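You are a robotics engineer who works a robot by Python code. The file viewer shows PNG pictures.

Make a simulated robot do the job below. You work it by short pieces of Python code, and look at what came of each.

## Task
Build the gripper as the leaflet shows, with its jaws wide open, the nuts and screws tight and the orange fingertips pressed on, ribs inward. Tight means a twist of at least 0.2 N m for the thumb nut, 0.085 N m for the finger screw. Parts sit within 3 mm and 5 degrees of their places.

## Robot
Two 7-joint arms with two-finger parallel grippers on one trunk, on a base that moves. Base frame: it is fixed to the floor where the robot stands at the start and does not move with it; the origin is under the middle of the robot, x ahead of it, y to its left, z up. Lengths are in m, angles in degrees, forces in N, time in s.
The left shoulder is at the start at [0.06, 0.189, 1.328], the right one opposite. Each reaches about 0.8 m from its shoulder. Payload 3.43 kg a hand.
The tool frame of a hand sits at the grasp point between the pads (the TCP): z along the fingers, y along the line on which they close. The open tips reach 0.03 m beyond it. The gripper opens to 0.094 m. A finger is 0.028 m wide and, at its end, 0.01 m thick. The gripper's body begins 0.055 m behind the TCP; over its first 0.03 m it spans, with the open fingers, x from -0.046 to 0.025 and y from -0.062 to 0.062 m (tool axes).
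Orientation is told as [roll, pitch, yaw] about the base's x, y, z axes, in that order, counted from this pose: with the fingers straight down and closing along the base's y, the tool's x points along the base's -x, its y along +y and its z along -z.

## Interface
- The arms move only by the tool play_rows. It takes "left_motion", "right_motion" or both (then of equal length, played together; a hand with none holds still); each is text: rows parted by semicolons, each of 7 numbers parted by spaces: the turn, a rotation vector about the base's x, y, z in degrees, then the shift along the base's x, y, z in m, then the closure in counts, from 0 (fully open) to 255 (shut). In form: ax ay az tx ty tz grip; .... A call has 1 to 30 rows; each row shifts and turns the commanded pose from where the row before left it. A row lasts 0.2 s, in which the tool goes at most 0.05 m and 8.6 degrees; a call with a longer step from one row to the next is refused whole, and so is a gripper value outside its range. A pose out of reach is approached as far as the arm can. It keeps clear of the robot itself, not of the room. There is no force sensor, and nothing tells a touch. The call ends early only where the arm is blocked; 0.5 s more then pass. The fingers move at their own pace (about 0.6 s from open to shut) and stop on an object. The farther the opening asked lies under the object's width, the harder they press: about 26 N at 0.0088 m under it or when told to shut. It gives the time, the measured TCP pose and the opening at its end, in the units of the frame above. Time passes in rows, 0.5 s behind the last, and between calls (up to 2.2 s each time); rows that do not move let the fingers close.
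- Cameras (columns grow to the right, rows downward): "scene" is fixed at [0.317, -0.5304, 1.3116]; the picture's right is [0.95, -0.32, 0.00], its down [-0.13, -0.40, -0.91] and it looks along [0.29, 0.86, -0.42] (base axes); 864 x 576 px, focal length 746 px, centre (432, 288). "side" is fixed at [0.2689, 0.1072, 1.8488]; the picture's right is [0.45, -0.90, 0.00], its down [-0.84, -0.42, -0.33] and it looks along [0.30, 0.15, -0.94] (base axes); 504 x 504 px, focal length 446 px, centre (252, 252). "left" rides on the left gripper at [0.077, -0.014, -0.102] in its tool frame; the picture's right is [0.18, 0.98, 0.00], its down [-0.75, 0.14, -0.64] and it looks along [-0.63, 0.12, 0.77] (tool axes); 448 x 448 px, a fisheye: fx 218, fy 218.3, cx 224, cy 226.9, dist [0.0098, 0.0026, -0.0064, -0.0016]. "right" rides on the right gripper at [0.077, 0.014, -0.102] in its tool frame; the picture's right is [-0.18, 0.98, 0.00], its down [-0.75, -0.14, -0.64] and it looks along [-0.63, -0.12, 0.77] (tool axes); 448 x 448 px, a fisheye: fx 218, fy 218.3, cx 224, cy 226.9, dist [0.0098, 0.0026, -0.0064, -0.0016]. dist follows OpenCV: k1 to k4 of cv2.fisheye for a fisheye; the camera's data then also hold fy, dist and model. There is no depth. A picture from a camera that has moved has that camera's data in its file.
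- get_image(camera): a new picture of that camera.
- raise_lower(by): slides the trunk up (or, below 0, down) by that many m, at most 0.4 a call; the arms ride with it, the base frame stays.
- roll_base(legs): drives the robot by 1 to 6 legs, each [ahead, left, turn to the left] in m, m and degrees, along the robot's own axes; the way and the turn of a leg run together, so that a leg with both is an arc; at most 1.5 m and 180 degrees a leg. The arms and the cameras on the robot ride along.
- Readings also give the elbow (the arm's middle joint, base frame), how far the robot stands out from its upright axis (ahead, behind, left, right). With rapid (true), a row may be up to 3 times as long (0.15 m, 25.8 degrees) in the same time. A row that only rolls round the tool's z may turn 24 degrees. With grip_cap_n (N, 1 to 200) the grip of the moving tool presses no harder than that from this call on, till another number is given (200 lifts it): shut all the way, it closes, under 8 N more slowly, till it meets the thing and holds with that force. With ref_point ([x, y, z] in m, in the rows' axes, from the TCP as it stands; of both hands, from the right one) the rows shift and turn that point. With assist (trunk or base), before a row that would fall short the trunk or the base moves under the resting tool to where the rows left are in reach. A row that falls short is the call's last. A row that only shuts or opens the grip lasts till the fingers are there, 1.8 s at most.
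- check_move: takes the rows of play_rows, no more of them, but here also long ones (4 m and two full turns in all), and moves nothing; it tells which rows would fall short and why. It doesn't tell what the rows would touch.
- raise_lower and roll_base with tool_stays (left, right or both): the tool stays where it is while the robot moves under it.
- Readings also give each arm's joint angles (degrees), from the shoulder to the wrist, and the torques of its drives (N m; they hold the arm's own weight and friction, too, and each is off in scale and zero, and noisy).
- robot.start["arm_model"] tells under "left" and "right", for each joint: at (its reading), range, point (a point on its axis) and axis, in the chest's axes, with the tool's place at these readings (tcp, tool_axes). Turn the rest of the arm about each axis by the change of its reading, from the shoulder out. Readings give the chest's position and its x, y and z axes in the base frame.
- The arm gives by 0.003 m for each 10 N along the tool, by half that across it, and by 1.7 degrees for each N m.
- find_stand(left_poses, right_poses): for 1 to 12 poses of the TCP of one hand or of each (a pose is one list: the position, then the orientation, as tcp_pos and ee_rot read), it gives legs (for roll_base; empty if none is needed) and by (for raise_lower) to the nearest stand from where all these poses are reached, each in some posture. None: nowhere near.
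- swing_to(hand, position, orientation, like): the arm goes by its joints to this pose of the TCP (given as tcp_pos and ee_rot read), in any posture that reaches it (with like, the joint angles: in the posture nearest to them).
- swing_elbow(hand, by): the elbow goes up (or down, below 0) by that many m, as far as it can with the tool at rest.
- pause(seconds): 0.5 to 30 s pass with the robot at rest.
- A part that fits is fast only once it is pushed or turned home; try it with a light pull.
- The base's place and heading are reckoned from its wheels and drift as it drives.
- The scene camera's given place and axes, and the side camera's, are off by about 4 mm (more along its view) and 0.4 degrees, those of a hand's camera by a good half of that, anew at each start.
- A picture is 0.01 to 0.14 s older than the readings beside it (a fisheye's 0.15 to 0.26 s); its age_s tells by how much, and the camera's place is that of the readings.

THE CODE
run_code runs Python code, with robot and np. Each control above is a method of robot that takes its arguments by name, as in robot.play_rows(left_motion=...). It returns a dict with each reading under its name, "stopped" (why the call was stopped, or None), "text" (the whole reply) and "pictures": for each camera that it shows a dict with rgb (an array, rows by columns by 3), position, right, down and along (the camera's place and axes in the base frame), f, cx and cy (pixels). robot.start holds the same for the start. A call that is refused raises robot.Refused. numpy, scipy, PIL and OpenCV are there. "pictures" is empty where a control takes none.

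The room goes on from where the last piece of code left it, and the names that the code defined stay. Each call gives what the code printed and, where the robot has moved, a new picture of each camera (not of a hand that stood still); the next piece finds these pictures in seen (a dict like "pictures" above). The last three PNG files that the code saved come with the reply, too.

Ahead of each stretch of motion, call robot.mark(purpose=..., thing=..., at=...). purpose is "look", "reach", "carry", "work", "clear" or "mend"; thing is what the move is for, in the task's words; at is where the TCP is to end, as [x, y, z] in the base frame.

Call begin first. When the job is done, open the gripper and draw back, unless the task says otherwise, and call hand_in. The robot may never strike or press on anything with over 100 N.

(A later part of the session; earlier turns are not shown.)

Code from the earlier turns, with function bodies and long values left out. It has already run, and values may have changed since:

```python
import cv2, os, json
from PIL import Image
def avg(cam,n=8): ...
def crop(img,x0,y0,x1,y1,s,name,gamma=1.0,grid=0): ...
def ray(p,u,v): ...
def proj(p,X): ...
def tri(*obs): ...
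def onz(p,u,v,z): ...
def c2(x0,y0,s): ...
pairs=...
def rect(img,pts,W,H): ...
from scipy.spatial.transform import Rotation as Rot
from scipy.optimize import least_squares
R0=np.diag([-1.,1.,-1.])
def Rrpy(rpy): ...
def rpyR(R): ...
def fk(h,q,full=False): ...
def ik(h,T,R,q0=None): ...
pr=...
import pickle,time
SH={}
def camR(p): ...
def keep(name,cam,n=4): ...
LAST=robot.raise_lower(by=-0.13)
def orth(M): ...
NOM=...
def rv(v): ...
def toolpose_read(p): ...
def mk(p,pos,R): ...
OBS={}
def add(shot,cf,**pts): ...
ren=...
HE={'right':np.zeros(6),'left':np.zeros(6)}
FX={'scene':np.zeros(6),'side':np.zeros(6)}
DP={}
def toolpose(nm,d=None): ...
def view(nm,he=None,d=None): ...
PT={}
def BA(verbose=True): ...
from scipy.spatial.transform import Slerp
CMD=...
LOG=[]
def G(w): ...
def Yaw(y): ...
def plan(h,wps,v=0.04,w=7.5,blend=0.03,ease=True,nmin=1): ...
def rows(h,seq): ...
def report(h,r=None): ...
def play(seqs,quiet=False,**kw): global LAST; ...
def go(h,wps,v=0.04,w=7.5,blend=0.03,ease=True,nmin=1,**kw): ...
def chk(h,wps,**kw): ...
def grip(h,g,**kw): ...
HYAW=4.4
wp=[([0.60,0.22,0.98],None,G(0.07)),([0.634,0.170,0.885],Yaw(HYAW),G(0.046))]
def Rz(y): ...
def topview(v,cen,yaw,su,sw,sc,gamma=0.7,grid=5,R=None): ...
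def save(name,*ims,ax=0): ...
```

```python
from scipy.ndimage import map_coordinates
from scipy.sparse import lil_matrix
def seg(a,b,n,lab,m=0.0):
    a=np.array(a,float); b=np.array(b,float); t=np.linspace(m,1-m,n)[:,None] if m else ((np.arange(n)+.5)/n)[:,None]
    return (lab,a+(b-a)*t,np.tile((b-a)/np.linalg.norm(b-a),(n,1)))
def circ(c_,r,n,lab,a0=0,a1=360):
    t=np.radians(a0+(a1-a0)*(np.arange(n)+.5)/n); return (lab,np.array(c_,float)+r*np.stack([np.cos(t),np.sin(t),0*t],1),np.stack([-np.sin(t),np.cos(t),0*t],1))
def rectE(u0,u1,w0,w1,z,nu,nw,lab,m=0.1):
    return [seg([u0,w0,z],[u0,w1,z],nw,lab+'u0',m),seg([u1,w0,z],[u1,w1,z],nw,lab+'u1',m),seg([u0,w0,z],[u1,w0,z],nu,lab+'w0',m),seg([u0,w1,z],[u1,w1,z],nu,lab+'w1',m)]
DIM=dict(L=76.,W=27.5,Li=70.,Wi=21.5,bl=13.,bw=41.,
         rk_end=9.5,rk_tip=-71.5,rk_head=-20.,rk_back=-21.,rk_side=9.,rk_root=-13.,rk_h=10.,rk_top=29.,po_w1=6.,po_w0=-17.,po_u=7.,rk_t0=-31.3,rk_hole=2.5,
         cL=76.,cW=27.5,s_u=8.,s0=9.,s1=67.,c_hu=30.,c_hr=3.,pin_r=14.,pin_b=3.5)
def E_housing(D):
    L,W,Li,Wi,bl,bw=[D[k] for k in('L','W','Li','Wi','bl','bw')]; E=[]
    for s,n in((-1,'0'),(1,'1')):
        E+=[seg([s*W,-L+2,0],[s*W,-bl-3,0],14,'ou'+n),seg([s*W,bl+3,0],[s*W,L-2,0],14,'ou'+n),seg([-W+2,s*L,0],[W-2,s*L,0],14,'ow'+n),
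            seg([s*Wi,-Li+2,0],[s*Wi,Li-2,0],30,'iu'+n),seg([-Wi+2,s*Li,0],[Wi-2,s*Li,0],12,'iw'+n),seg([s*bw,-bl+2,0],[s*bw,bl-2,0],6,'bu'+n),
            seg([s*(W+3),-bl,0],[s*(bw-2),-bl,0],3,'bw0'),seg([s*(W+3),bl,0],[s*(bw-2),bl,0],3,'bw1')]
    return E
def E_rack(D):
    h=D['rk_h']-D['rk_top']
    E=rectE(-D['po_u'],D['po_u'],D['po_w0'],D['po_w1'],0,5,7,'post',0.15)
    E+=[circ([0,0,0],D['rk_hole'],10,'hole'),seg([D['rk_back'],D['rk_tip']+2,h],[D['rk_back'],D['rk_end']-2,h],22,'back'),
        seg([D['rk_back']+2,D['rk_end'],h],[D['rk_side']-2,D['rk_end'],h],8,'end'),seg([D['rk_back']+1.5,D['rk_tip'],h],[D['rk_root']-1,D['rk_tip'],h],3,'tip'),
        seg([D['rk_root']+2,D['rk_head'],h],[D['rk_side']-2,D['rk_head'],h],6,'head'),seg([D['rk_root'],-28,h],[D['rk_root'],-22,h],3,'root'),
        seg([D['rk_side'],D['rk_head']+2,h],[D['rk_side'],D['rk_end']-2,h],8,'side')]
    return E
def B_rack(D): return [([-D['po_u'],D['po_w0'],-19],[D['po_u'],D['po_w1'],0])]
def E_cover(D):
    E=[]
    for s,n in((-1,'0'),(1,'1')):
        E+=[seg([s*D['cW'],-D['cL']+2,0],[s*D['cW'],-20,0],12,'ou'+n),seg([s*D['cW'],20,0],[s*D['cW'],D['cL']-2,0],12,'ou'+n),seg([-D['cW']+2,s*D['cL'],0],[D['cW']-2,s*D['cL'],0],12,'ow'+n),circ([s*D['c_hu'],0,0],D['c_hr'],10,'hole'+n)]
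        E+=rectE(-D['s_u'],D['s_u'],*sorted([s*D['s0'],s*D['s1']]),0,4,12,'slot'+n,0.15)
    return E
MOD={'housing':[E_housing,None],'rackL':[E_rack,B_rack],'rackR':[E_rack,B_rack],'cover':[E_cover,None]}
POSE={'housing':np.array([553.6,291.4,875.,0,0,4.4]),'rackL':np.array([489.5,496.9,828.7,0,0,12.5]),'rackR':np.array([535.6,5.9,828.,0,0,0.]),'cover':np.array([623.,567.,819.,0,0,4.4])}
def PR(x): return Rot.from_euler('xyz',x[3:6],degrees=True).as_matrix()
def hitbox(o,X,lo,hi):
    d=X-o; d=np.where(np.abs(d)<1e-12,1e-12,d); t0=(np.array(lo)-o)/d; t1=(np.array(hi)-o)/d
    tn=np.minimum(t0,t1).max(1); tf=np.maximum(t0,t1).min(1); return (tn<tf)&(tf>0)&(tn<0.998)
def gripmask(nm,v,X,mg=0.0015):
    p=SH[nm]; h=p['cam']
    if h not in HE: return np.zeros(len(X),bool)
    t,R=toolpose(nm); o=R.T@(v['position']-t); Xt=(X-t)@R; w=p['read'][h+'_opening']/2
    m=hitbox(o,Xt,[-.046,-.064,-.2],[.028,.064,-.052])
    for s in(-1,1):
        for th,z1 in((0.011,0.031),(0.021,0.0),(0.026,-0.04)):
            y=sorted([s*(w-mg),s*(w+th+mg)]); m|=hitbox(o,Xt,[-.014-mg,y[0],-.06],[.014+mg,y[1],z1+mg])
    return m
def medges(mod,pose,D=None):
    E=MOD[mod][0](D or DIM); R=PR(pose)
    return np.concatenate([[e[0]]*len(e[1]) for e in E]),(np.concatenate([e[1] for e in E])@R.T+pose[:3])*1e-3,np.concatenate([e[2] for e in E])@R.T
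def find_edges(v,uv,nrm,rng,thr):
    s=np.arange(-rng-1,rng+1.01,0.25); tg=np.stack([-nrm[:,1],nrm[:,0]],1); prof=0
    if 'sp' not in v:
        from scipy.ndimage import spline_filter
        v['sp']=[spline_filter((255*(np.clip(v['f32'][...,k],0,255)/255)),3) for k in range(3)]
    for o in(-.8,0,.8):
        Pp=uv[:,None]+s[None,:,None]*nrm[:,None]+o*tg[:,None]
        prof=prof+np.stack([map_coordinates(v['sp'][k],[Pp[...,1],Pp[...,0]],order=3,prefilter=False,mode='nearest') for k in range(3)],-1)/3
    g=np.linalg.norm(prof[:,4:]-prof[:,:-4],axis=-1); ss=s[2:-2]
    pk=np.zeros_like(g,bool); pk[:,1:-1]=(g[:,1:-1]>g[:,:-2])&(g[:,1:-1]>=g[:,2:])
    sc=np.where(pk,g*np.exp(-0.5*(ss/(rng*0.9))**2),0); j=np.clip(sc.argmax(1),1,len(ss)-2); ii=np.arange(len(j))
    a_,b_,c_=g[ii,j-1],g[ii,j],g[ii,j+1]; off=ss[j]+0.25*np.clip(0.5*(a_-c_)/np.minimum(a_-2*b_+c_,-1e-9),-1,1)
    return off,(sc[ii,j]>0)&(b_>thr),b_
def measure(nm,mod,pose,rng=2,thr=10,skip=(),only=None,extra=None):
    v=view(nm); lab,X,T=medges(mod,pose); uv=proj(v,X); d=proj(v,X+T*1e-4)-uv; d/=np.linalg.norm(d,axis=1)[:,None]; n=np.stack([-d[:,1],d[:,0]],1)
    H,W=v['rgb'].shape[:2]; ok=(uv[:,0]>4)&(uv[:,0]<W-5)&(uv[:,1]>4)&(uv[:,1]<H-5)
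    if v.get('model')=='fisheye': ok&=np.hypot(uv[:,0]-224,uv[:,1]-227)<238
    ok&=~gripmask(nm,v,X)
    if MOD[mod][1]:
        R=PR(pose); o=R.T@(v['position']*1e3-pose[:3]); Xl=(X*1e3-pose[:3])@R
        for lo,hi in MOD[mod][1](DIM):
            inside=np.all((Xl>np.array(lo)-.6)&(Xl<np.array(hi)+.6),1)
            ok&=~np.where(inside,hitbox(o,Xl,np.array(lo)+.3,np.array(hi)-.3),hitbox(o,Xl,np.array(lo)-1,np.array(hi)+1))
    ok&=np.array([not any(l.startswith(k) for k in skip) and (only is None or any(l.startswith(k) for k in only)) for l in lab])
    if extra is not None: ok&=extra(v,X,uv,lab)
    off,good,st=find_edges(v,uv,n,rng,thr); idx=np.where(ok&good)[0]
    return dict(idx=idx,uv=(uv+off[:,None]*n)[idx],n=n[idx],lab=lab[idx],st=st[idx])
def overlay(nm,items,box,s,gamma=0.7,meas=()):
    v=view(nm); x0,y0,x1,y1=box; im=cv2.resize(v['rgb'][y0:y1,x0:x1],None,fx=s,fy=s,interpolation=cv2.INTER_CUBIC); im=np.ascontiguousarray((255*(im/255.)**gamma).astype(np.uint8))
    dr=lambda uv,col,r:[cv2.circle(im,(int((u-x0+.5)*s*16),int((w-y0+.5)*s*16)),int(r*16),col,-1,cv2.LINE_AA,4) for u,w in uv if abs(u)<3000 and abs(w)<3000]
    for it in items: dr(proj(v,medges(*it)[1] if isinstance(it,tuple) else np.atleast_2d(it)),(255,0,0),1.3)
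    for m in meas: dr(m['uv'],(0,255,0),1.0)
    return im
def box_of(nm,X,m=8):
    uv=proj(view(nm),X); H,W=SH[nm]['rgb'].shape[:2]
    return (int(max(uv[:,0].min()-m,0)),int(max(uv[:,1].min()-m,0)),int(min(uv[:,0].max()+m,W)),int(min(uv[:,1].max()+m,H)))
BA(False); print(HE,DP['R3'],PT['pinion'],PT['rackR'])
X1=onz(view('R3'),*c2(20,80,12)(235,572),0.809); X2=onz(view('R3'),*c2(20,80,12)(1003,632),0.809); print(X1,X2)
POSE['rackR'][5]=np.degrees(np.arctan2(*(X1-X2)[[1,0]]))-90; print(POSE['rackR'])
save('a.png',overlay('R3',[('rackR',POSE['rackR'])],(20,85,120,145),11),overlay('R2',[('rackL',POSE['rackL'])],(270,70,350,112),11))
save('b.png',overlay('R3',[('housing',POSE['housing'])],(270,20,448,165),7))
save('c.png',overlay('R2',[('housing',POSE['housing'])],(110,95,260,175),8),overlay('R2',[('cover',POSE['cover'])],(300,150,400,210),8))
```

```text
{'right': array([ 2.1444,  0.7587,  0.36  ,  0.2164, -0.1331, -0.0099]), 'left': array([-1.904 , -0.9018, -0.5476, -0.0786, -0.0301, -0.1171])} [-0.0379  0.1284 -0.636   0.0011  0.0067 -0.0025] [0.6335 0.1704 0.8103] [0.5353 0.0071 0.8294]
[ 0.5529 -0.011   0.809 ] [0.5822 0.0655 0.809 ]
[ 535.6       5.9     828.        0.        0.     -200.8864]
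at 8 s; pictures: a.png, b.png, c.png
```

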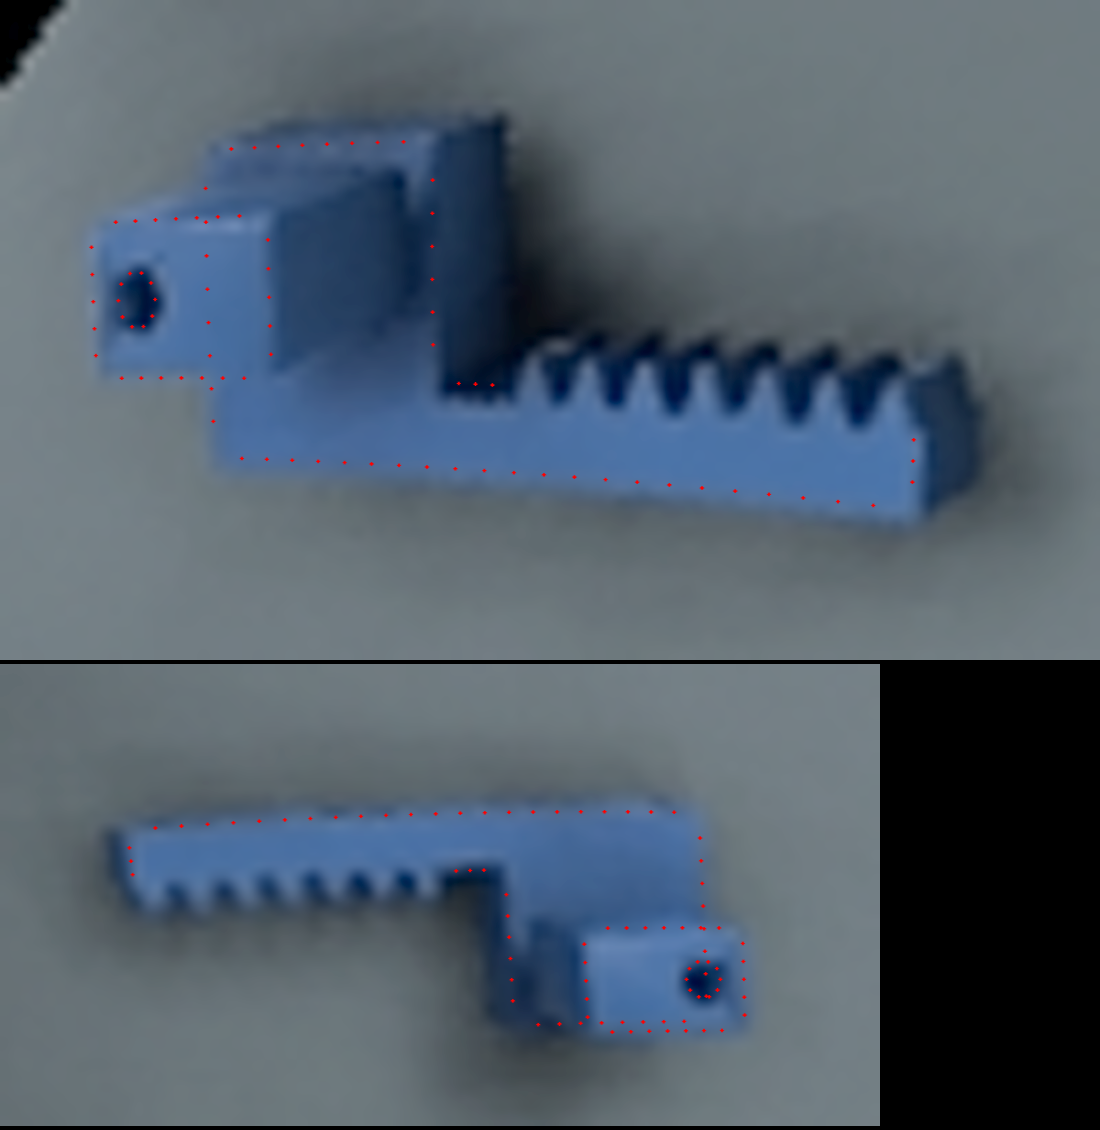

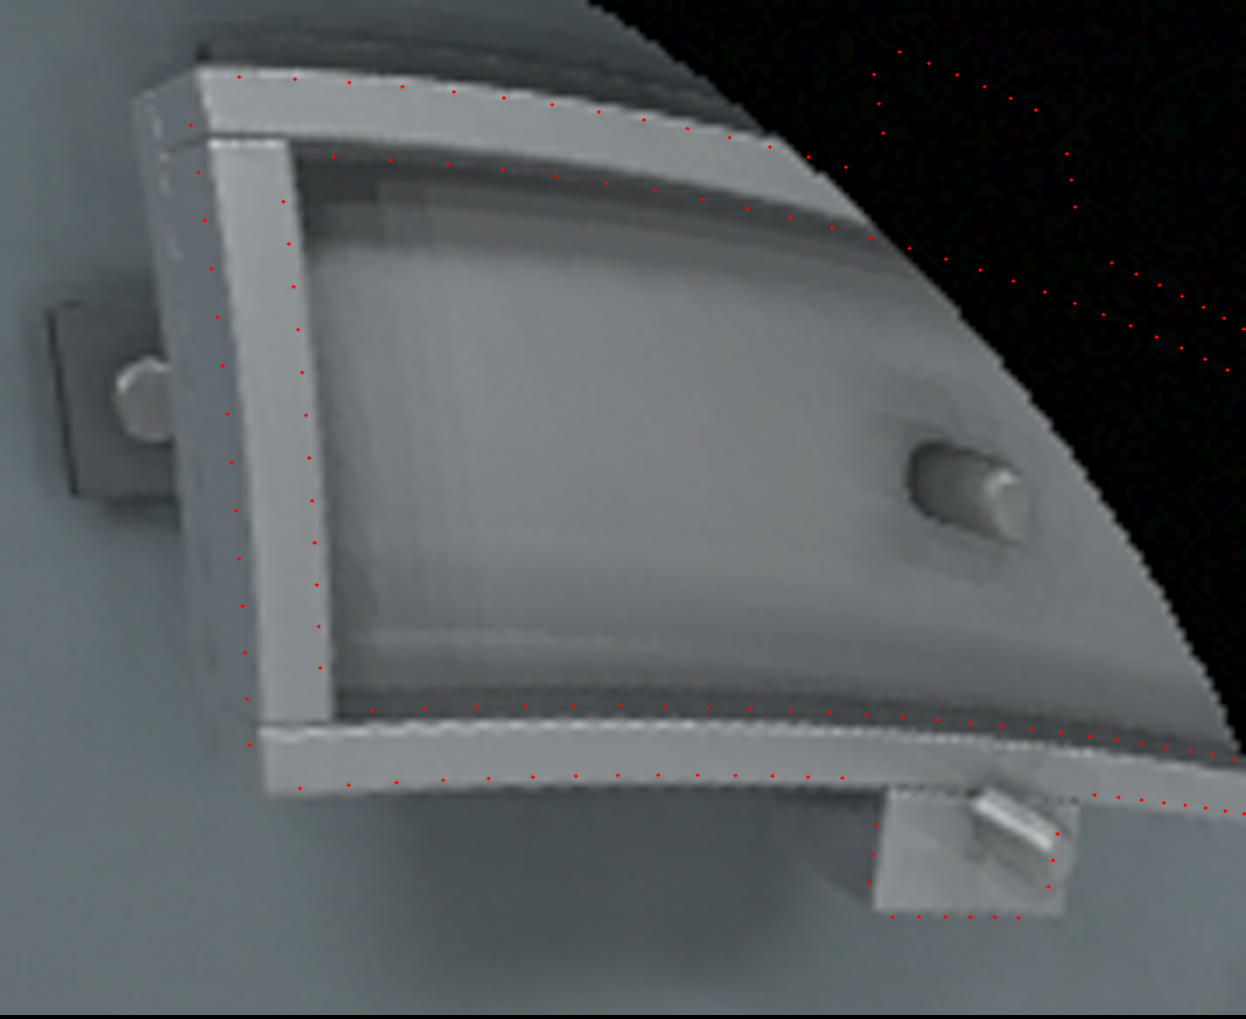

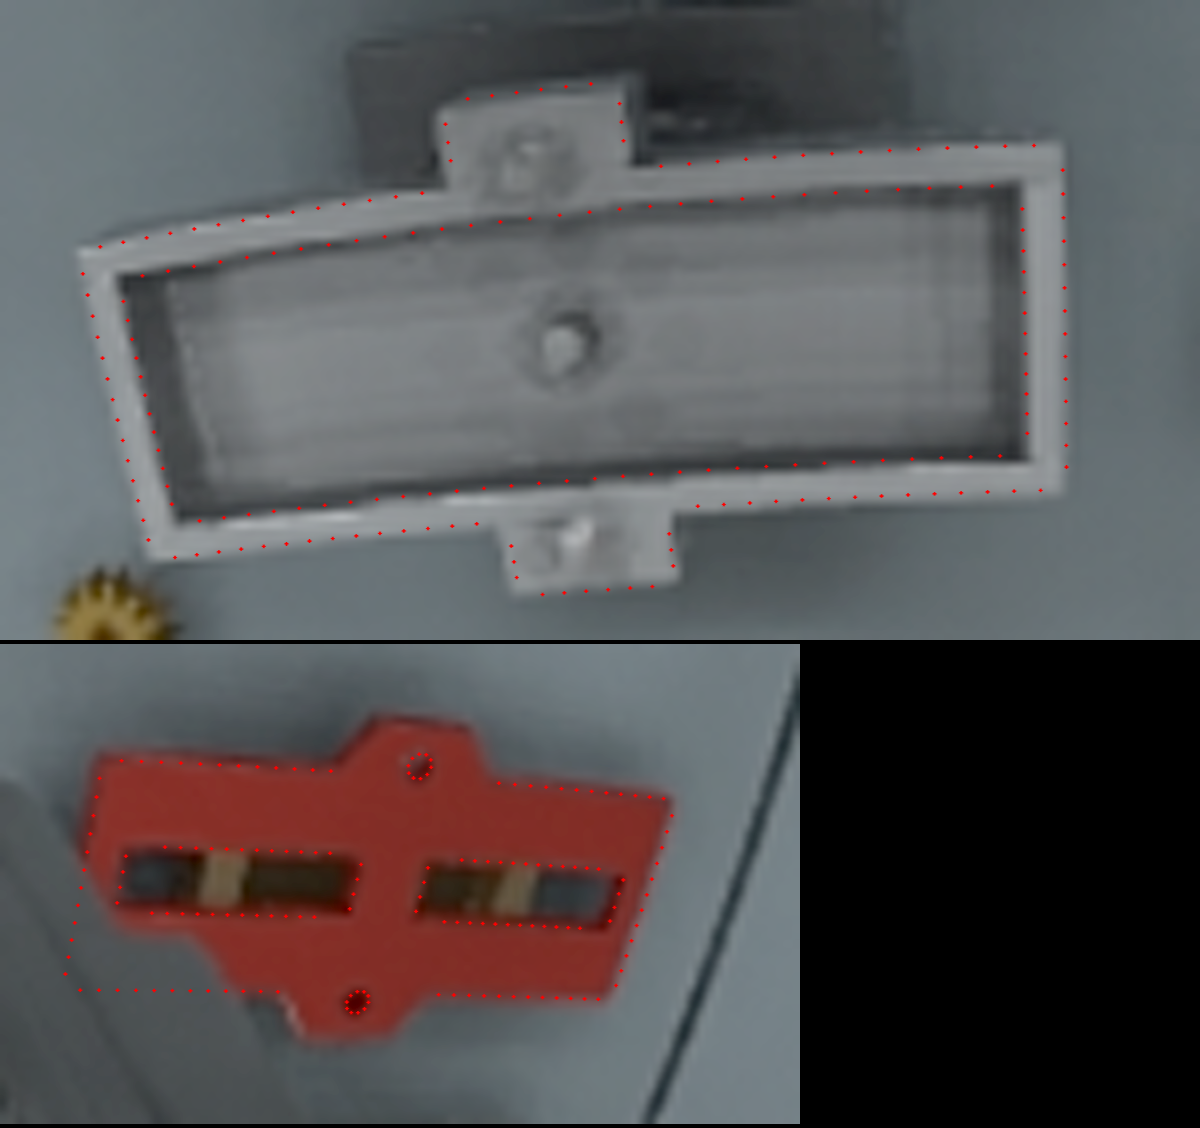

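```python
EOBS={}   # (shot,obj)-> options
OBJMOD={'housing':'housing','rackL':'rackL','rackR':'rackR','cover':'cover'}
HELD={}   # obj -> True if its pose is given in the tool frame of the shot
FREE={}   # obj -> prior sigmas
POSE0={k:v.copy() for k,v in POSE.items()}
DIM0=dict(DIM); DIMSIG={}
MEAS={}
def wpose(obj,shot,pose=None,d=None):
    pose=POSE[obj] if pose is None else pose
    if obj not in HELD: return pose
    t,R=toolpose(shot if SH[shot]['cam'] in HE else SH[shot]['with'],d); R=R@R0   # held poses: in the tool's upright frame (x ahead, z up at zero orientation)
    return np.r_[t*1e3+R@pose[:3],Rot.from_matrix(R@PR(pose)).as_euler('xyz',degrees=True)]
def remeasure(rng,keys=None):
    for k in (keys or EOBS): MEAS[k]=measure(k[0],OBJMOD[k[1]],wpose(k[1],k[0]),rng=rng,**EOBS[k])
def solve(shots=None,objs=None,cams=True,dims=True,pts=True,it=4,verbose=True,fixdp=False,sigp=0.6,sigr=0.06):
    store={'HE':HE,'FX':FX,'DP':DP,'POSE':POSE}
    ek=[k for k in EOBS if (shots is None or k[0] in shots) and len(MEAS[k]['idx'])]
    pk=[k for k in OBS if (shots is None or k[0] in shots)] if pts else []
    ss=sorted({k[0] for k in ek}|{k[0] for k in pk}); par=[]
    for s in ss:
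        if SH[s]['cam'] in HE:
            DP.setdefault(s,np.zeros(6))
            if not fixdp: par+=[('DP',s,i) for i in range(6)]
    if cams: par+=[('HE',h,i) for h in HE for i in range(6)]+[('FX',h,i) for h in FX for i in range(6)]
    for o in sorted({k[1] for k in ek}):
        if objs is None or o in objs: par+=[('POSE',o,i) for i in range(6) if FREE.get(o,[9,9,9,0,0,9])[i]>0]
    if dims: par+=[('DIM',k,0) for k in (DIM if dims is True else dims)]
    if cams: par+=[('PT',k,i) for k in sorted({k[1] for k in pk}) for i in range(3)]
    ix={p:i for i,p in enumerate(par)}
    def bump(p,d):
        if p[0]=='DIM': DIM[p[1]]+=d
        elif p[0]=='PT': PT[p[1]][p[2]]+=d*1e-3
        else: store[p[0]][p[1]][p[2]]+=d
    dimuse={}
    for m in {OBJMOD[k[1]] for k in ek}:
        b0=medges(m,np.zeros(6))[1]; dimuse[m]=[k for k in DIM if ('DIM',k,0) in ix and np.abs(medges(m,np.zeros(6),{**DIM,k:DIM[k]+1})[1]-b0).max()>0]
    blocks=[]
    def camp(s): h=SH[s]['cam']; return [('HE',h,i) for i in range(6)]+[('DP',s,i) for i in range(6)] if h in HE else [('FX',h,i) for i in range(6)]
    for s,o in ek:
        m=MEAS[(s,o)]
        def f(s=s,o=o,m=m): return ((proj(view(s),medges(OBJMOD[o],wpose(o,s))[1][m['idx']])-m['uv'])*m['n']).sum(1)
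        blocks.append(((s,o),f,camp(s)+[('POSE',o,i) for i in range(6)]+[('DIM',k,0) for k in dimuse[OBJMOD[o]]],0.45,0.3))
    for s,k in pk: blocks.append(((s,k,'pt'),lambda s=s,k=k:proj(view(s),PT[k])-OBS[(s,k)],camp(s)+[('PT',k,i) for i in range(3)],0.35,0.7))
    for _ in range(it):
        H=np.zeros((len(par),len(par))); b_=np.zeros(len(par)); info={}
        for nm,f,ps,sig,cs in blocks:
            r0=f(); ps=[p for p in ps if p in ix]; info[nm]=r0
            if not ps: continue
            J=np.zeros((len(r0),len(ps)))
            for j,p in enumerate(ps): bump(p,1e-3); J[:,j]=(f()-r0)/1e-3; bump(p,-1e-3)
            w=1/sig**2/(1+(r0/cs)**2); I=[ix[p] for p in ps]
            H[np.ix_(I,I)]+=J.T@(J*w[:,None]); b_[I]+=J.T@(w*r0)
        for p,i in ix.items():
            if p[0]=='HE': x,sg=HE[p[1]][p[2]],(1.8 if p[2]<3 else .2)
            elif p[0]=='FX': x,sg=FX[p[1]][p[2]],(8 if p[2]<3 else .5)
            elif p[0]=='DP': x,sg=DP[p[1]][p[2]],SH[p[1]].get('sig',1)*(sigp if p[2]<3 else sigr)
            elif p[0]=='POSE': x,sg=POSE[p[1]][p[2]]-POSE0[p[1]][p[2]],FREE.get(p[1],[9,9,9,0,0,9])[p[2]]
            elif p[0]=='DIM': x,sg=DIM[p[1]]-DIM0[p[1]],DIMSIG.get(p[1],1.5)
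            else: x,sg=0,50
            H[i,i]+=1/sg**2; b_[i]+=x/sg**2
        dx=-np.linalg.solve(H,b_)
        for p,d in zip(par,dx): bump(p,d)
    if verbose:
        sd=np.sqrt(np.diag(np.linalg.inv(H)))
        if cams: print('HE',{k:v.round(2) for k,v in HE.items()},'sd',[round(sd[ix[('HE',h,i)]],2) for h in HE for i in range(6)],'\nFX',{k:v.round(2) for k,v in FX.items()})
        if not fixdp: print('DP',{s:DP[s].round(2).tolist() for s in ss if s in DP})
        for o in sorted({k[1] for k in ek}):
            if objs is None or o in objs: print(o,POSE[o].round(2),'sd',[round(sd[ix[('POSE',o,i)]],2) for i in range(6) if ('POSE',o,i) in ix])
        if dims: print({k:round(float(DIM[k]),2) for k in DIM if any(k in u for u in dimuse.values())})
        print({k:(len(v),round(float(np.median(np.abs(v))*1.48),2)) for k,v in info.items() if len(k)==2})
for s in('R1','R2','R3','S0','D0','L1'): EOBS[(s,'housing')]={}
for s in('R1','R2','L1','L2','S0','D0'): EOBS[(s,'rackL')]={}; EOBS[(s,'cover')]={}
for s in('R1','R2','R3','S0','D0'): EOBS[(s,'rackR')]={}
EOBS[('S0','cover')]={'skip':('ow0',)}
for k in('c1','c2','c3','c4','cvc1','cvc2','covh1','covh2','rackL','rackR'):
    for kk in [kk for kk in OBS if kk[1]==k]: OBS.pop(kk)
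POSE['rackR'][5]+=360; POSE0['rackR']=POSE['rackR'].copy()
t0=time.time()
remeasure(2.5); solve(verbose=False,it=3); remeasure(1.5); solve(verbose=False,it=2); remeasure(1.2); solve(it=3); print(time.time()-t0)
print(PT)
```

```text
HE {'right': array([ 1.98,  0.81, -0.67,  0.23, -0.07, -0.02]), 'left': array([-1.92, -1.2 ,  0.99, -0.02, -0.03, -0.21])} sd [np.float64(1.26), np.float64(1.26), np.float64(1.25), np.float64(0.07), np.float64(0.09), np.float64(0.11), np.float64(1.32), np.float64(1.34), np.float64(1.27), np.float64(0.11), np.float64(0.13), np.float64(0.12)] 
FX {'scene': array([ 2.86,  4.99, -0.66,  0.01,  0.46, -0.29]), 'side': array([-1.06, -5.82,  1.39,  0.03,  0.17,  0.09])}
DP {'L1': [0.06, 0.49, 0.16, 0.03, -0.01, -0.01], 'L2': [0.18, -0.57, -0.27, -0.03, 0.01, 0.03], 'R1': [0.25, 0.93, -0.05, -0.03, 0.0, 0.01], 'R2': [-0.16, -0.78, 0.57, 0.02, -0.01, -0.0], 'R3': [-0.34, -0.06, -0.45, -0.01, -0.0, -0.01]}
cover [622.57 566.57 820.73   0.     0.     4.45] sd [np.float64(1.43), np.float64(1.37), np.float64(1.44), np.float64(0.14)]
housing [553.33 291.48 877.69   0.     0.     4.24] sd [np.float64(1.29), np.float64(1.27), np.float64(1.34), np.float64(0.12)]
rackL [489.74 496.73 829.79   0.     0.    13.53] sd [np.float64(1.32), np.float64(1.27), np.float64(1.39), np.float64(0.2)]
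rackR [535.58   7.26 829.88   0.     0.   159.34] sd [np.float64(1.45), np.float64(1.49), np.float64(1.42), np.float64(0.19)]
{'L': 75.58, 'W': 27.92, 'Li': 69.87, 'Wi': 22.3, 'bl': 13.99, 'bw': 39.92, 'rk_end': 10.23, 'rk_tip': -71.43, 'rk_head': -20.15, 'rk_back': -22.19, 'rk_side': 9.5, 'rk_root': -14.43, 'rk_h': 10.27, 'rk_top': 28.73, 'po_w1': 6.69, 'po_w0': -16.6, 'po_u': 6.92, 'rk_hole': 2.58, 'cL': 75.41, 'cW': 28.54, 's_u': 7.28, 's0': 8.84, 's1': 67.0, 'c_hu': 29.6, 'c_hr': 3.0}
{('R1', 'housing'): (192, 0.23), ('R2', 'housing'): (192, 0.2), ('R3', 'housing'): (98, 0.26), ('S0', 'housing'): (191, 0.11), ('D0', 'housing'): (192, 0.14), ('L1', 'housing'): (145, 0.22), ('R1', 'rackL'): (73, 0.22), ('R1', 'cover'): (146, 0.27), ('R2', 'rackL'): (67, 0.26), ('R2', 'cover'): (107, 0.26), ('L1', 'rackL'): (73, 0.2), ('L1', 'cover'): (84, 0.29), ('L2', 'rackL'): (70, 0.15), ('L2', 'cover'): (41, 0.18), ('S0', 'rackL'): (72, 0.17), ('S0', 'cover'): (144, 0.36), ('D0', 'rackL'): (72, 0.22), ('D0', 'cover'): (156, 0.22), ('R1', 'rackR'): (73, 0.12), ('R2', 'rackR'): (71, 0.17), ('R3', 'rackR'): (74, 0.17), ('S0', 'rackR'): (79, 0.29), ('D0', 'rackR'): (84, 0.2)}
3.4644205570220947
{'axle': array([0.5531, 0.2916, 0.877 ]), 'blk1': array([0.7809, 0.2182, 0.8322]), 'blk2': array([0.8171, 0.222 , 0.8325]), 'blk3': array([0.8263, 0.0822, 0.8342]), 'c1': array([0.5198, 0.3649, 0.8765]), 'c2': array([0.5749, 0.3685, 0.8772]), 'c3': array([0.5864, 0.2182, 0.8773]), 'c4': array([0.5316, 0.2141, 0.8763]), 'covh1': array([0.5928, 0.5637, 0.8202]), 'covh2': array([0.6523, 0.5682, 0.8205]), 'cvc1': array([0.5897, 0.6396, 0.8193]), 'cvc2': array([0.6449, 0.6439, 0.8201]), 'fLhole': array([0.4411, 0.6186, 0.8174]), 'finger hole': array([0.8904, 0.1538, 0.8154]), 'keyhole': array([0.8083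, 0.1013, 0.8329]), 'lbl': array([0.6958, 0.6517, 0.8038]), 'lbr': array([0.7314, 0.2337, 0.804 ]), 'ltl': array([0.8442, 0.6625, 1.0637]), 'ltr': array([0.8805, 0.2473, 1.0625]), 'nut1': array([0.4649, 0.2517, 0.8145]), 'nut2': array([ 0.8065, -0.0188,  0.8138]), 'pinion': array([0.6335, 0.1703, 0.8112]), 'rackL': array([0.4895, 0.496 , 0.83  ]), 'rackR': array([0.5353, 0.0071, 0.8294]), 'screw1': array([0.8002, 0.2009, 0.8391]), 'screw2': array([0.8033, 0.1557, 0.8387])}
at 8 s; pictures: none, as the robot has not moved
```

```python
def fingerpts(nm,z1=0.03,th=0.01):
    t,R=toolpose(nm); w=SH[nm]['read'][SH[nm]['cam']+'_opening']/2; E=[]
    for s in(-1,1):
        for x in(-.014,.014):
            for y in(w,w+th): E.append(seg([x,s*y,-0.05 if y==w else 0.0],[x,s*y,z1],20,'',1e-6)[1])
            E.append(seg([x,s*w,z1],[x,s*(w+th),z1],5,'',1e-6)[1])
        for y in(w,w+th): E.append(seg([-.014,s*y,z1],[.014,s*y,z1],8,'',1e-6)[1])
    return np.concatenate(E)@R.T+t
save('a.png',overlay('R3',[fingerpts('R3')],(135,160,315,280),7,0.6))
save('b.png',overlay('S3',[fingerpts('R3')],(460,290,550,420),9,0.6))
save('c.png',overlay('R2',[fingerpts('R2')],(80,160,370,300),5,0.6),overlay('L2',[fingerpts('L2')],(70,150,360,290),5,0.6))
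```

```text
at 8 s; pictures: a.png, b.png, c.png
```

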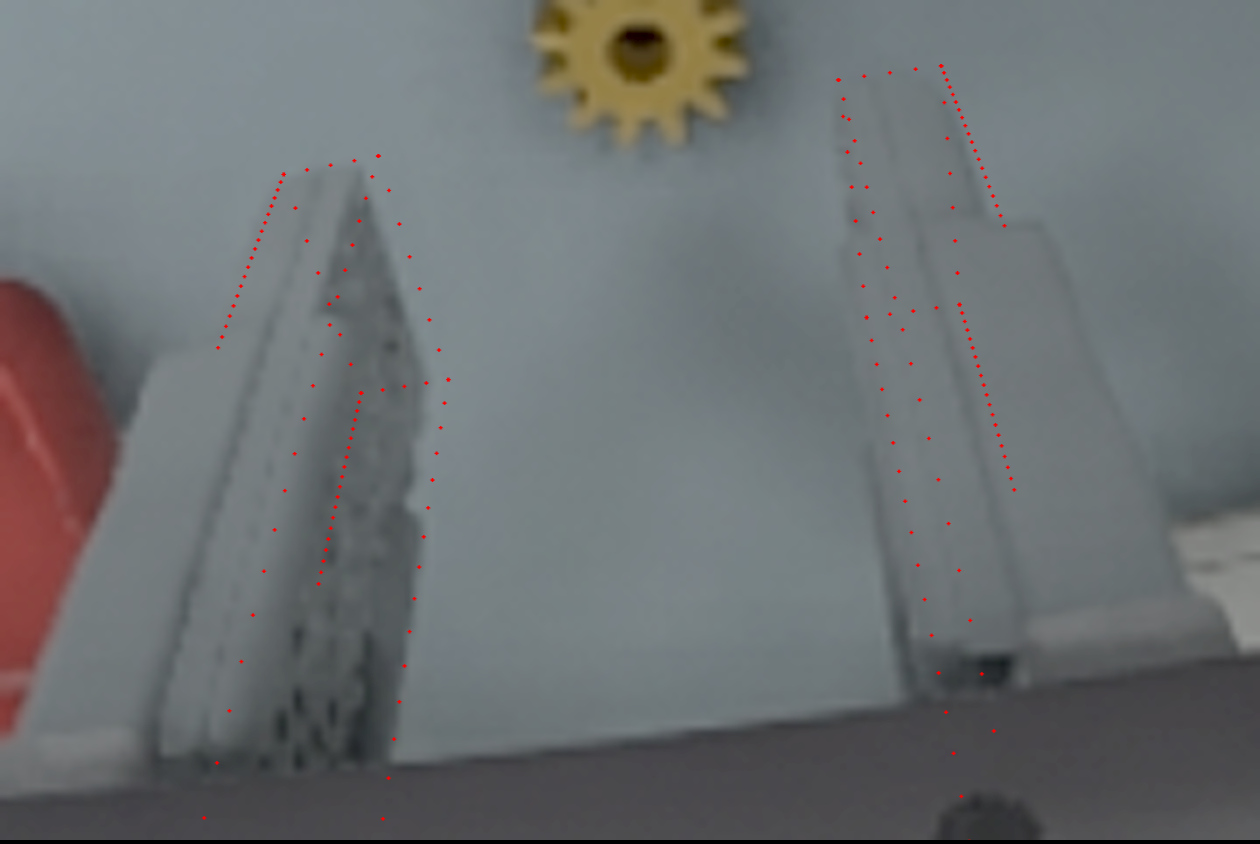

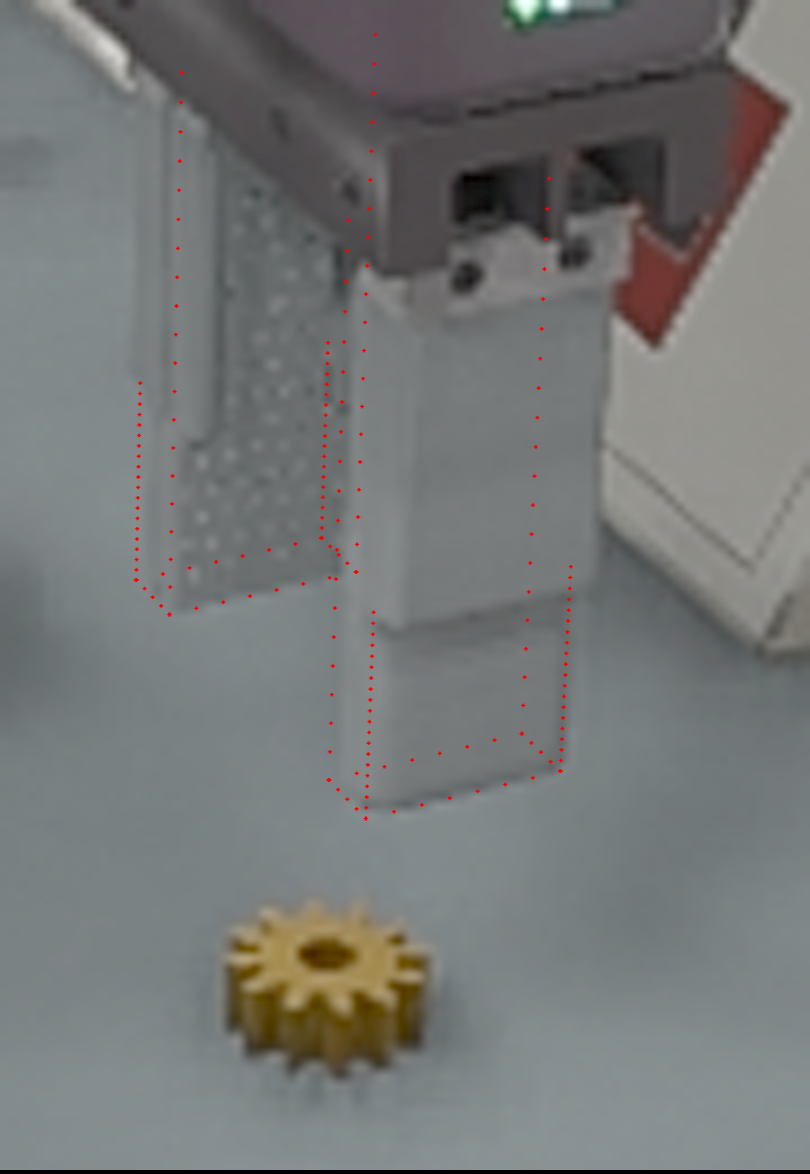

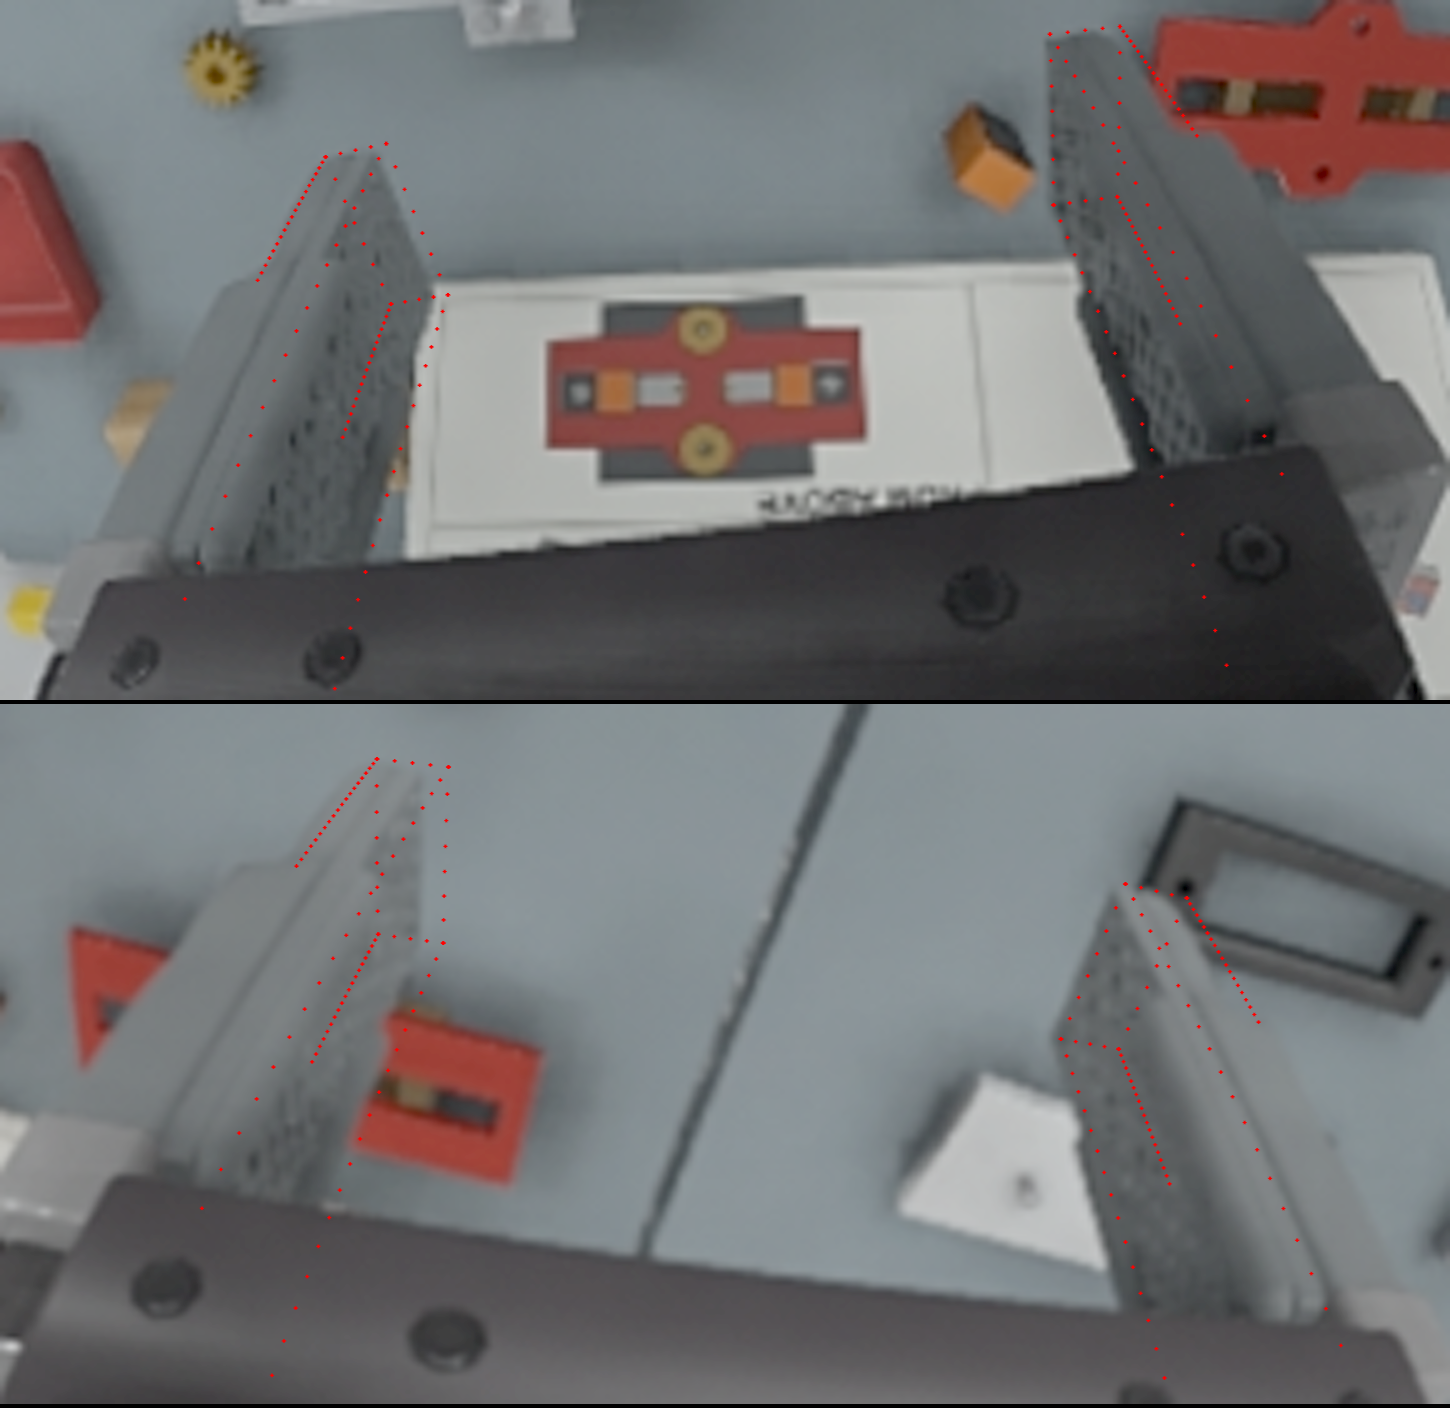

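```python
# gripper model in the upright tool frame (x ahead = -tool x, z up = -tool z)
GW={}
def mkgrip(w):
    def E(D):
        E=[]; y0=w*500+D['g_pad']; y1=w*500+D['g_th']; z=-D['g_z']; fx=D['g_x']
        for s,n in((-1,'R'),(1,'L')):
            E+=[seg([-fx+3,s*y0,z],[fx-3,s*y0,z],8,'tin'+n),seg([-fx,s*(y0+1),z],[-fx,s*(y1-2.5),z],3,'tfr'+n),
                seg([fx,s*y0,z+2],[fx,s*y0,z+20],6,'bin'+n),seg([-fx+D['g_r'],s*y1,z+4],[-fx+D['g_r'],s*y1,-4],6,'fout'+n),
                seg([-fx+3,s*y1,z],[fx-3,s*y1,z],8,'tout'+n),seg([fx,s*(y1-1),z+3],[fx,s*(y1-1),-4],6,'bout'+n),seg([-fx,s*y0,z+3],[-fx,s*y0,-4],6,'fin'+n)]
        return E
    return E
for k,v in dict(g_pad=1.,g_th=10.,g_z=30.,g_x=14.,g_r=0.5).items(): DIM[k]=DIM0[k]=v
DIMSIG.update(g_pad=1,g_th=.7,g_z=.4,g_x=.3,g_r=.5)
def measure(nm,mod,pose,rng=2,thr=10,skip=(),only=None,extra=None,nogrip=False):
    v=view(nm); lab,X,T=medges(mod,pose); uv=proj(v,X); d=proj(v,X+T*1e-4)-uv; d/=np.linalg.norm(d,axis=1)[:,None]; n=np.stack([-d[:,1],d[:,0]],1)
    H,W=v['rgb'].shape[:2]; ok=(uv[:,0]>4)&(uv[:,0]<W-5)&(uv[:,1]>4)&(uv[:,1]<H-5)
    if v.get('model')=='fisheye': ok&=np.hypot(uv[:,0]-224,uv[:,1]-227)<238
    if not nogrip: ok&=~gripmask(nm,v,X)
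    if MOD[mod][1]:
        R=PR(pose); o=R.T@(v['position']*1e3-pose[:3]); Xl=(X*1e3-pose[:3])@R
        for lo,hi in MOD[mod][1](DIM):
            inside=np.all((Xl>np.array(lo)-.6)&(Xl<np.array(hi)+.6),1)
            ok&=~np.where(inside,hitbox(o,Xl,np.array(lo)+.3,np.array(hi)-.3),hitbox(o,Xl,np.array(lo)-1,np.array(hi)+1))
    ok&=np.array([not any(l.startswith(k) for k in skip) and (only is None or any(l.startswith(k) for k in only)) for l in lab])
    if extra is not None: ok&=extra(v,X,uv,lab)
    off,good,st=find_edges(v,uv,n,rng,thr); idx=np.where(ok&good)[0]
    return dict(idx=idx,uv=(uv+off[:,None]*n)[idx],n=n[idx],lab=lab[idx],st=st[idx])
def addgrip(shot,only,w=None,thr=4):
    s2=SH[shot].get('with',shot); w=w or SH[s2]['read'][SH[s2]['cam']+'_opening']; o='grip%.1f'%(w*1e3)
    MOD[o]=[mkgrip(w),None]; OBJMOD[o]=o; HELD[o]=True; POSE[o]=np.zeros(6); POSE0[o]=np.zeros(6); FREE[o]=[0]*6
    EOBS[(shot,o)]=dict(only=only,thr=thr,nogrip=True); return (shot,o)
# body screws
def E_scr(D): return [circ([0,0,0],1,1,'x')][:0]+[('scr',np.array([[-D['b_x'],s*y,D['b_z']]])+D['b_r']*np.stack([0*t,np.cos(t),np.sin(t)],1),np.stack([0*t,-np.sin(t),np.cos(t)],1)) for t in [np.arange(10)*np.pi/5] for s in(-1,1) for y in(D['b_a'],D['b_b'])]
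v=view('R2'); t,R=toolpose('R2'); cf=c2(80,160,5)
for uv in [(135,662),(332,658),(980,597),(1253,551)]:
    o,d=ray(v,*cf(*uv)); o=(R@R0).T@(o-t); d=(R@R0).T@d; print((o+d*(-0.025-o[0])/d[0])*1e3)
for k,v in dict(b_x=25.,b_z=62.,b_r=2.2,b_a=23.,b_b=43.).items(): DIM[k]=DIM0[k]=v
```

```text
[-25.     -39.0357  64.7431]
[-25.     -21.8547  64.7779]
[-25.      20.2219  64.6317]
[-25.      37.5583  64.5762]
at 8 s; pictures: none, as the robot has not moved
```

```python
def zoomtiles(nm,uvs,h=12,s=12,gamma=0.5,norm=True):
    v=view(nm); T=[]
    for u,w in uvs:
        U,W=np.meshgrid(u+np.arange(-h*s,h*s+1)/s,w+np.arange(-h*s,h*s+1)/s)
        im=cv2.remap(v['f32'].astype(np.float32),U.astype(np.float32),W.astype(np.float32),cv2.INTER_CUBIC)
        im=(im-im.min())/(im.max()-im.min()) if norm else (np.clip(im,0,255)/255)**gamma
        im=np.ascontiguousarray((im*255).astype(np.uint8)); cv2.drawMarker(im,(h*s,h*s),(255,0,0),cv2.MARKER_CROSS,8); T.append(im)
    return np.concatenate(T,1)
def symcenter(nm,u,w,r):
    g=view(nm)['f32'].mean(-1); A,B=np.meshgrid(np.arange(-r,r+.1,.5),np.arange(-r,r+.1,.5)); m=np.hypot(A,B)<=r; A=A[m]; B=B[m]
    def f(x): return map_coordinates(g,[x[1]+B,x[0]+A],order=3)-map_coordinates(g,[x[1]-B,x[0]-A],order=3)-x[2]*A-x[3]*B
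    return least_squares(f,[u,w,0,0],diff_step=None,x_scale=1).x[:2]
uR=[symcenter('R3',*cf(*uv),r) for uv,r in zip([(135,662),(332,658),(980,597),(1253,551)],(6,7,8.5,8))]
cl=c2(70,150,5); uL=[symcenter('L1',*cl(*uv),r) for uv,r in zip([(166,583),(447,634),(1143,706),(1362,715)],(8,8.5,7,6))]
print(uR,uL)
save('a.png',zoomtiles('R3',uR),zoomtiles('L1',uL))
```

```text
[array([106.8213, 292.3795]), array([146.4324, 291.268 ]), array([275.6193, 279.525 ]), array([330.188 , 270.2954])] [array([102.9908, 266.3641]), array([159.1379, 276.9198]), array([299.1777, 291.6474]), array([341.6332, 292.8004])]
at 8 s; pictures: a.png
```

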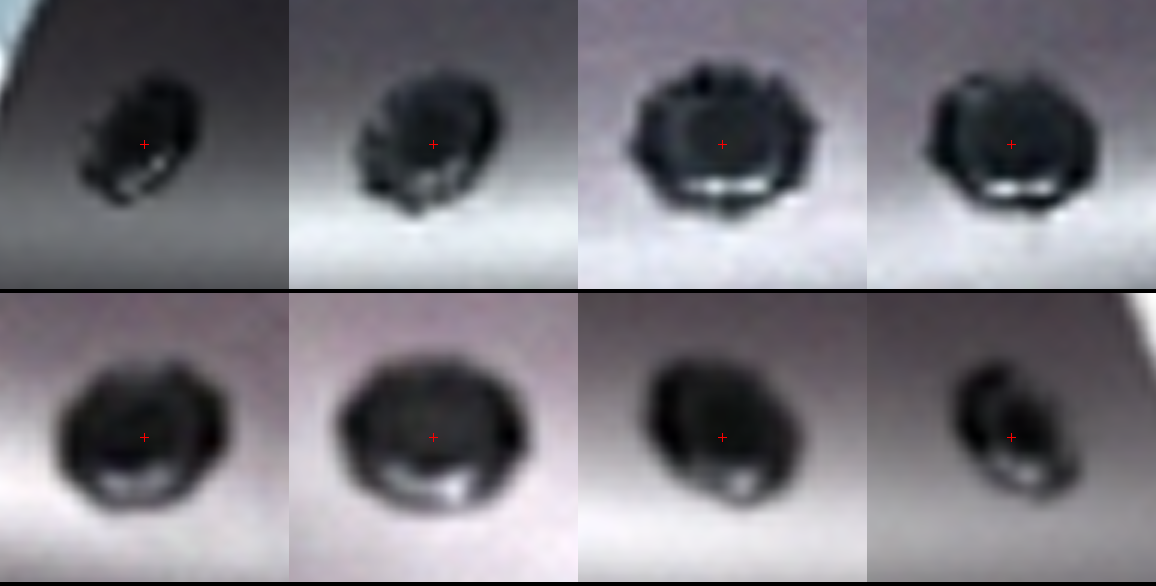

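```python
def E_scr(D):
    Pn=np.array([[-D['b_x'],y,D['b_z']] for y in(-D['b_b'],-D['b_a'],D['b_a'],D['b_b'])]); return [('scr',np.repeat(Pn,2,0),np.tile([0,1.,0],(8,1)))]
for k,v_ in dict(b_x=25.,b_z=64.6,b_a=21.,b_b=38.3).items(): DIM[k]=DIM0[k]=v_; DIMSIG[k]=3
DIMSIG['b_x']=0.7
MOD['bscr']=[E_scr,None]; OBJMOD['bscr']='bscr'; HELD['bscr']=True; POSE['bscr']=np.zeros(6); POSE0['bscr']=np.zeros(6); FREE['bscr']=[0]*6
FIXED=set()
for s,u in(('R3',uR),('L1',uL)):
    EOBS[(s,'bscr')]={}; FIXED.add((s,'bscr')); MEAS[(s,'bscr')]=dict(idx=np.arange(8),uv=np.repeat(np.array(u),2,0),n=np.tile(np.eye(2),(4,1)))
def remeasure(rng,keys=None):
    for k in (keys or EOBS):
        if k not in FIXED: MEAS[k]=measure(k[0],OBJMOD[k[1]],wpose(k[1],k[0]),rng=rng,**EOBS[k])
solve(verbose=False)
SH['S3']['with']='R3'
ks=[addgrip(s,('tin','tfr','fout')) for s in('R1','R2','L1','L2')]+[addgrip('R3',('tinR','tfr','fout','binR'))]+[addgrip('S3',('toutR','boutR','tinL','finR'))]
remeasure(2,ks); solve(verbose=False); remeasure(1.2); solve()
save('a.png',overlay('R3',[fingerpts('R3')],(135,160,315,240),7,0.6,[MEAS[ks[4]]]),overlay('R2',[fingerpts('R2')],(120,160,330,240),6,0.6,[MEAS[ks[1]]]))
save('b.png',overlay('S3',[fingerpts('R3')],(460,320,550,390),9,0.6,[MEAS[ks[5]]]))
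```

```text
HE {'right': array([ 2.36,  1.96, -1.13,  0.16, -0.01,  0.05]), 'left': array([-1.19,  1.43,  1.17, -0.01, -0.07, -0.13])} sd [np.float64(0.34), np.float64(0.18), np.float64(0.54), np.float64(0.05), np.float64(0.08), np.float64(0.06), np.float64(0.33), np.float64(0.2), np.float64(0.53), np.float64(0.06), np.float64(0.1), np.float64(0.06)] 
FX {'scene': array([ 0.46,  3.13, -1.13,  0.08,  0.51, -0.36]), 'side': array([-2.02, -5.72,  3.98,  0.07,  0.24,  0.02])}
DP {'L1': [-0.0, 0.51, 0.19, 0.03, 0.0, -0.0], 'L2': [0.12, -0.49, -0.4, -0.02, 0.01, 0.03], 'R1': [0.15, 0.89, -0.01, -0.03, 0.0, 0.0], 'R2': [-0.46, -0.71, 0.23, 0.01, -0.01, -0.01], 'R3': [-0.95, -0.66, -1.5, -0.01, -0.01, -0.01]}
bscr [0. 0. 0. 0. 0. 0.] sd []
cover [622.01 568.42 819.86   0.     0.     4.35] sd [np.float64(0.48), np.float64(0.39), np.float64(0.58), np.float64(0.1)]
grip45.5 [0. 0. 0. 0. 0. 0.] sd []
grip94.0 [0. 0. 0. 0. 0. 0.] sd []
housing [552.29 292.56 876.66   0.     0.     4.15] sd [np.float64(0.27), np.float64(0.31), np.float64(0.49), np.float64(0.07)]
rackL [488.65 498.68 828.93   0.     0.    13.45] sd [np.float64(0.42), np.float64(0.37), np.float64(0.55), np.float64(0.18)]
rackR [534.02   7.39 828.6    0.     0.   159.24] sd [np.float64(0.36), np.float64(0.5), np.float64(0.52), np.float64(0.16)]
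{'L': 75.86, 'W': 28.02, 'Li': 70.13, 'Wi': 22.37, 'bl': 14.06, 'bw': 40.05, 'rk_end': 10.27, 'rk_tip': -71.67, 'rk_head': -20.2, 'rk_back': -22.24, 'rk_side': 9.68, 'rk_root': -14.46, 'rk_h': 10.19, 'rk_top': 28.81, 'po_w1': 6.51, 'po_w0': -16.7, 'po_u': 6.94, 'rk_hole': 2.6, 'cL': 75.71, 'cW': 28.56, 's_u': 7.29, 's0': 8.86, 's1': 67.3, 'c_hu': 29.71, 'c_hr': 2.97, 'g_pad': 0.84, 'g_th': 10.65, 'g_z': 30.01, 'g_x': 13.96, 'g_r': 0.52, 'b_x': 24.12, 'b_z': 64.37, 'b_a': 21.49, 'b_b': 39.17}
{('R1', 'housing'): (192, 0.24), ('R2', 'housing'): (192, 0.2), ('R3', 'housing'): (98, 0.28), ('S0', 'housing'): (191, 0.1), ('D0', 'housing'): (192, 0.14), ('L1', 'housing'): (145, 0.22), ('R1', 'rackL'): (73, 0.19), ('R1', 'cover'): (148, 0.25), ('R2', 'rackL'): (67, 0.25), ('R2', 'cover'): (115, 0.26), ('L1', 'rackL'): (73, 0.2), ('L1', 'cover'): (88, 0.34), ('L2', 'rackL'): (70, 0.17), ('L2', 'cover'): (43, 0.17), ('S0', 'rackL'): (72, 0.19), ('S0', 'cover'): (144, 0.35), ('D0', 'rackL'): (72, 0.24), ('D0', 'cover'): (156, 0.22), ('R1', 'rackR'): (73, 0.13), ('R2', 'rackR'): (71, 0.16), ('R3', 'rackR'): (74, 0.16), ('S0', 'rackR'): (79, 0.25), ('D0', 'rackR'): (84, 0.18), ('R3', 'bscr'): (8, 0.1), ('L1', 'bscr'): (8, 0.51), ('R1', 'grip94.0'): (32, 0.27), ('R2', 'grip94.0'): (34, 0.17), ('L1', 'grip94.0'): (32, 0.41), ('L2', 'grip94.0'): (33, 0.2), ('R3', 'grip45.5'): (28, 0.34), ('S3', 'grip45.5'): (28, 0.22)}
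at 8 s; pictures: a.png, b.png
```

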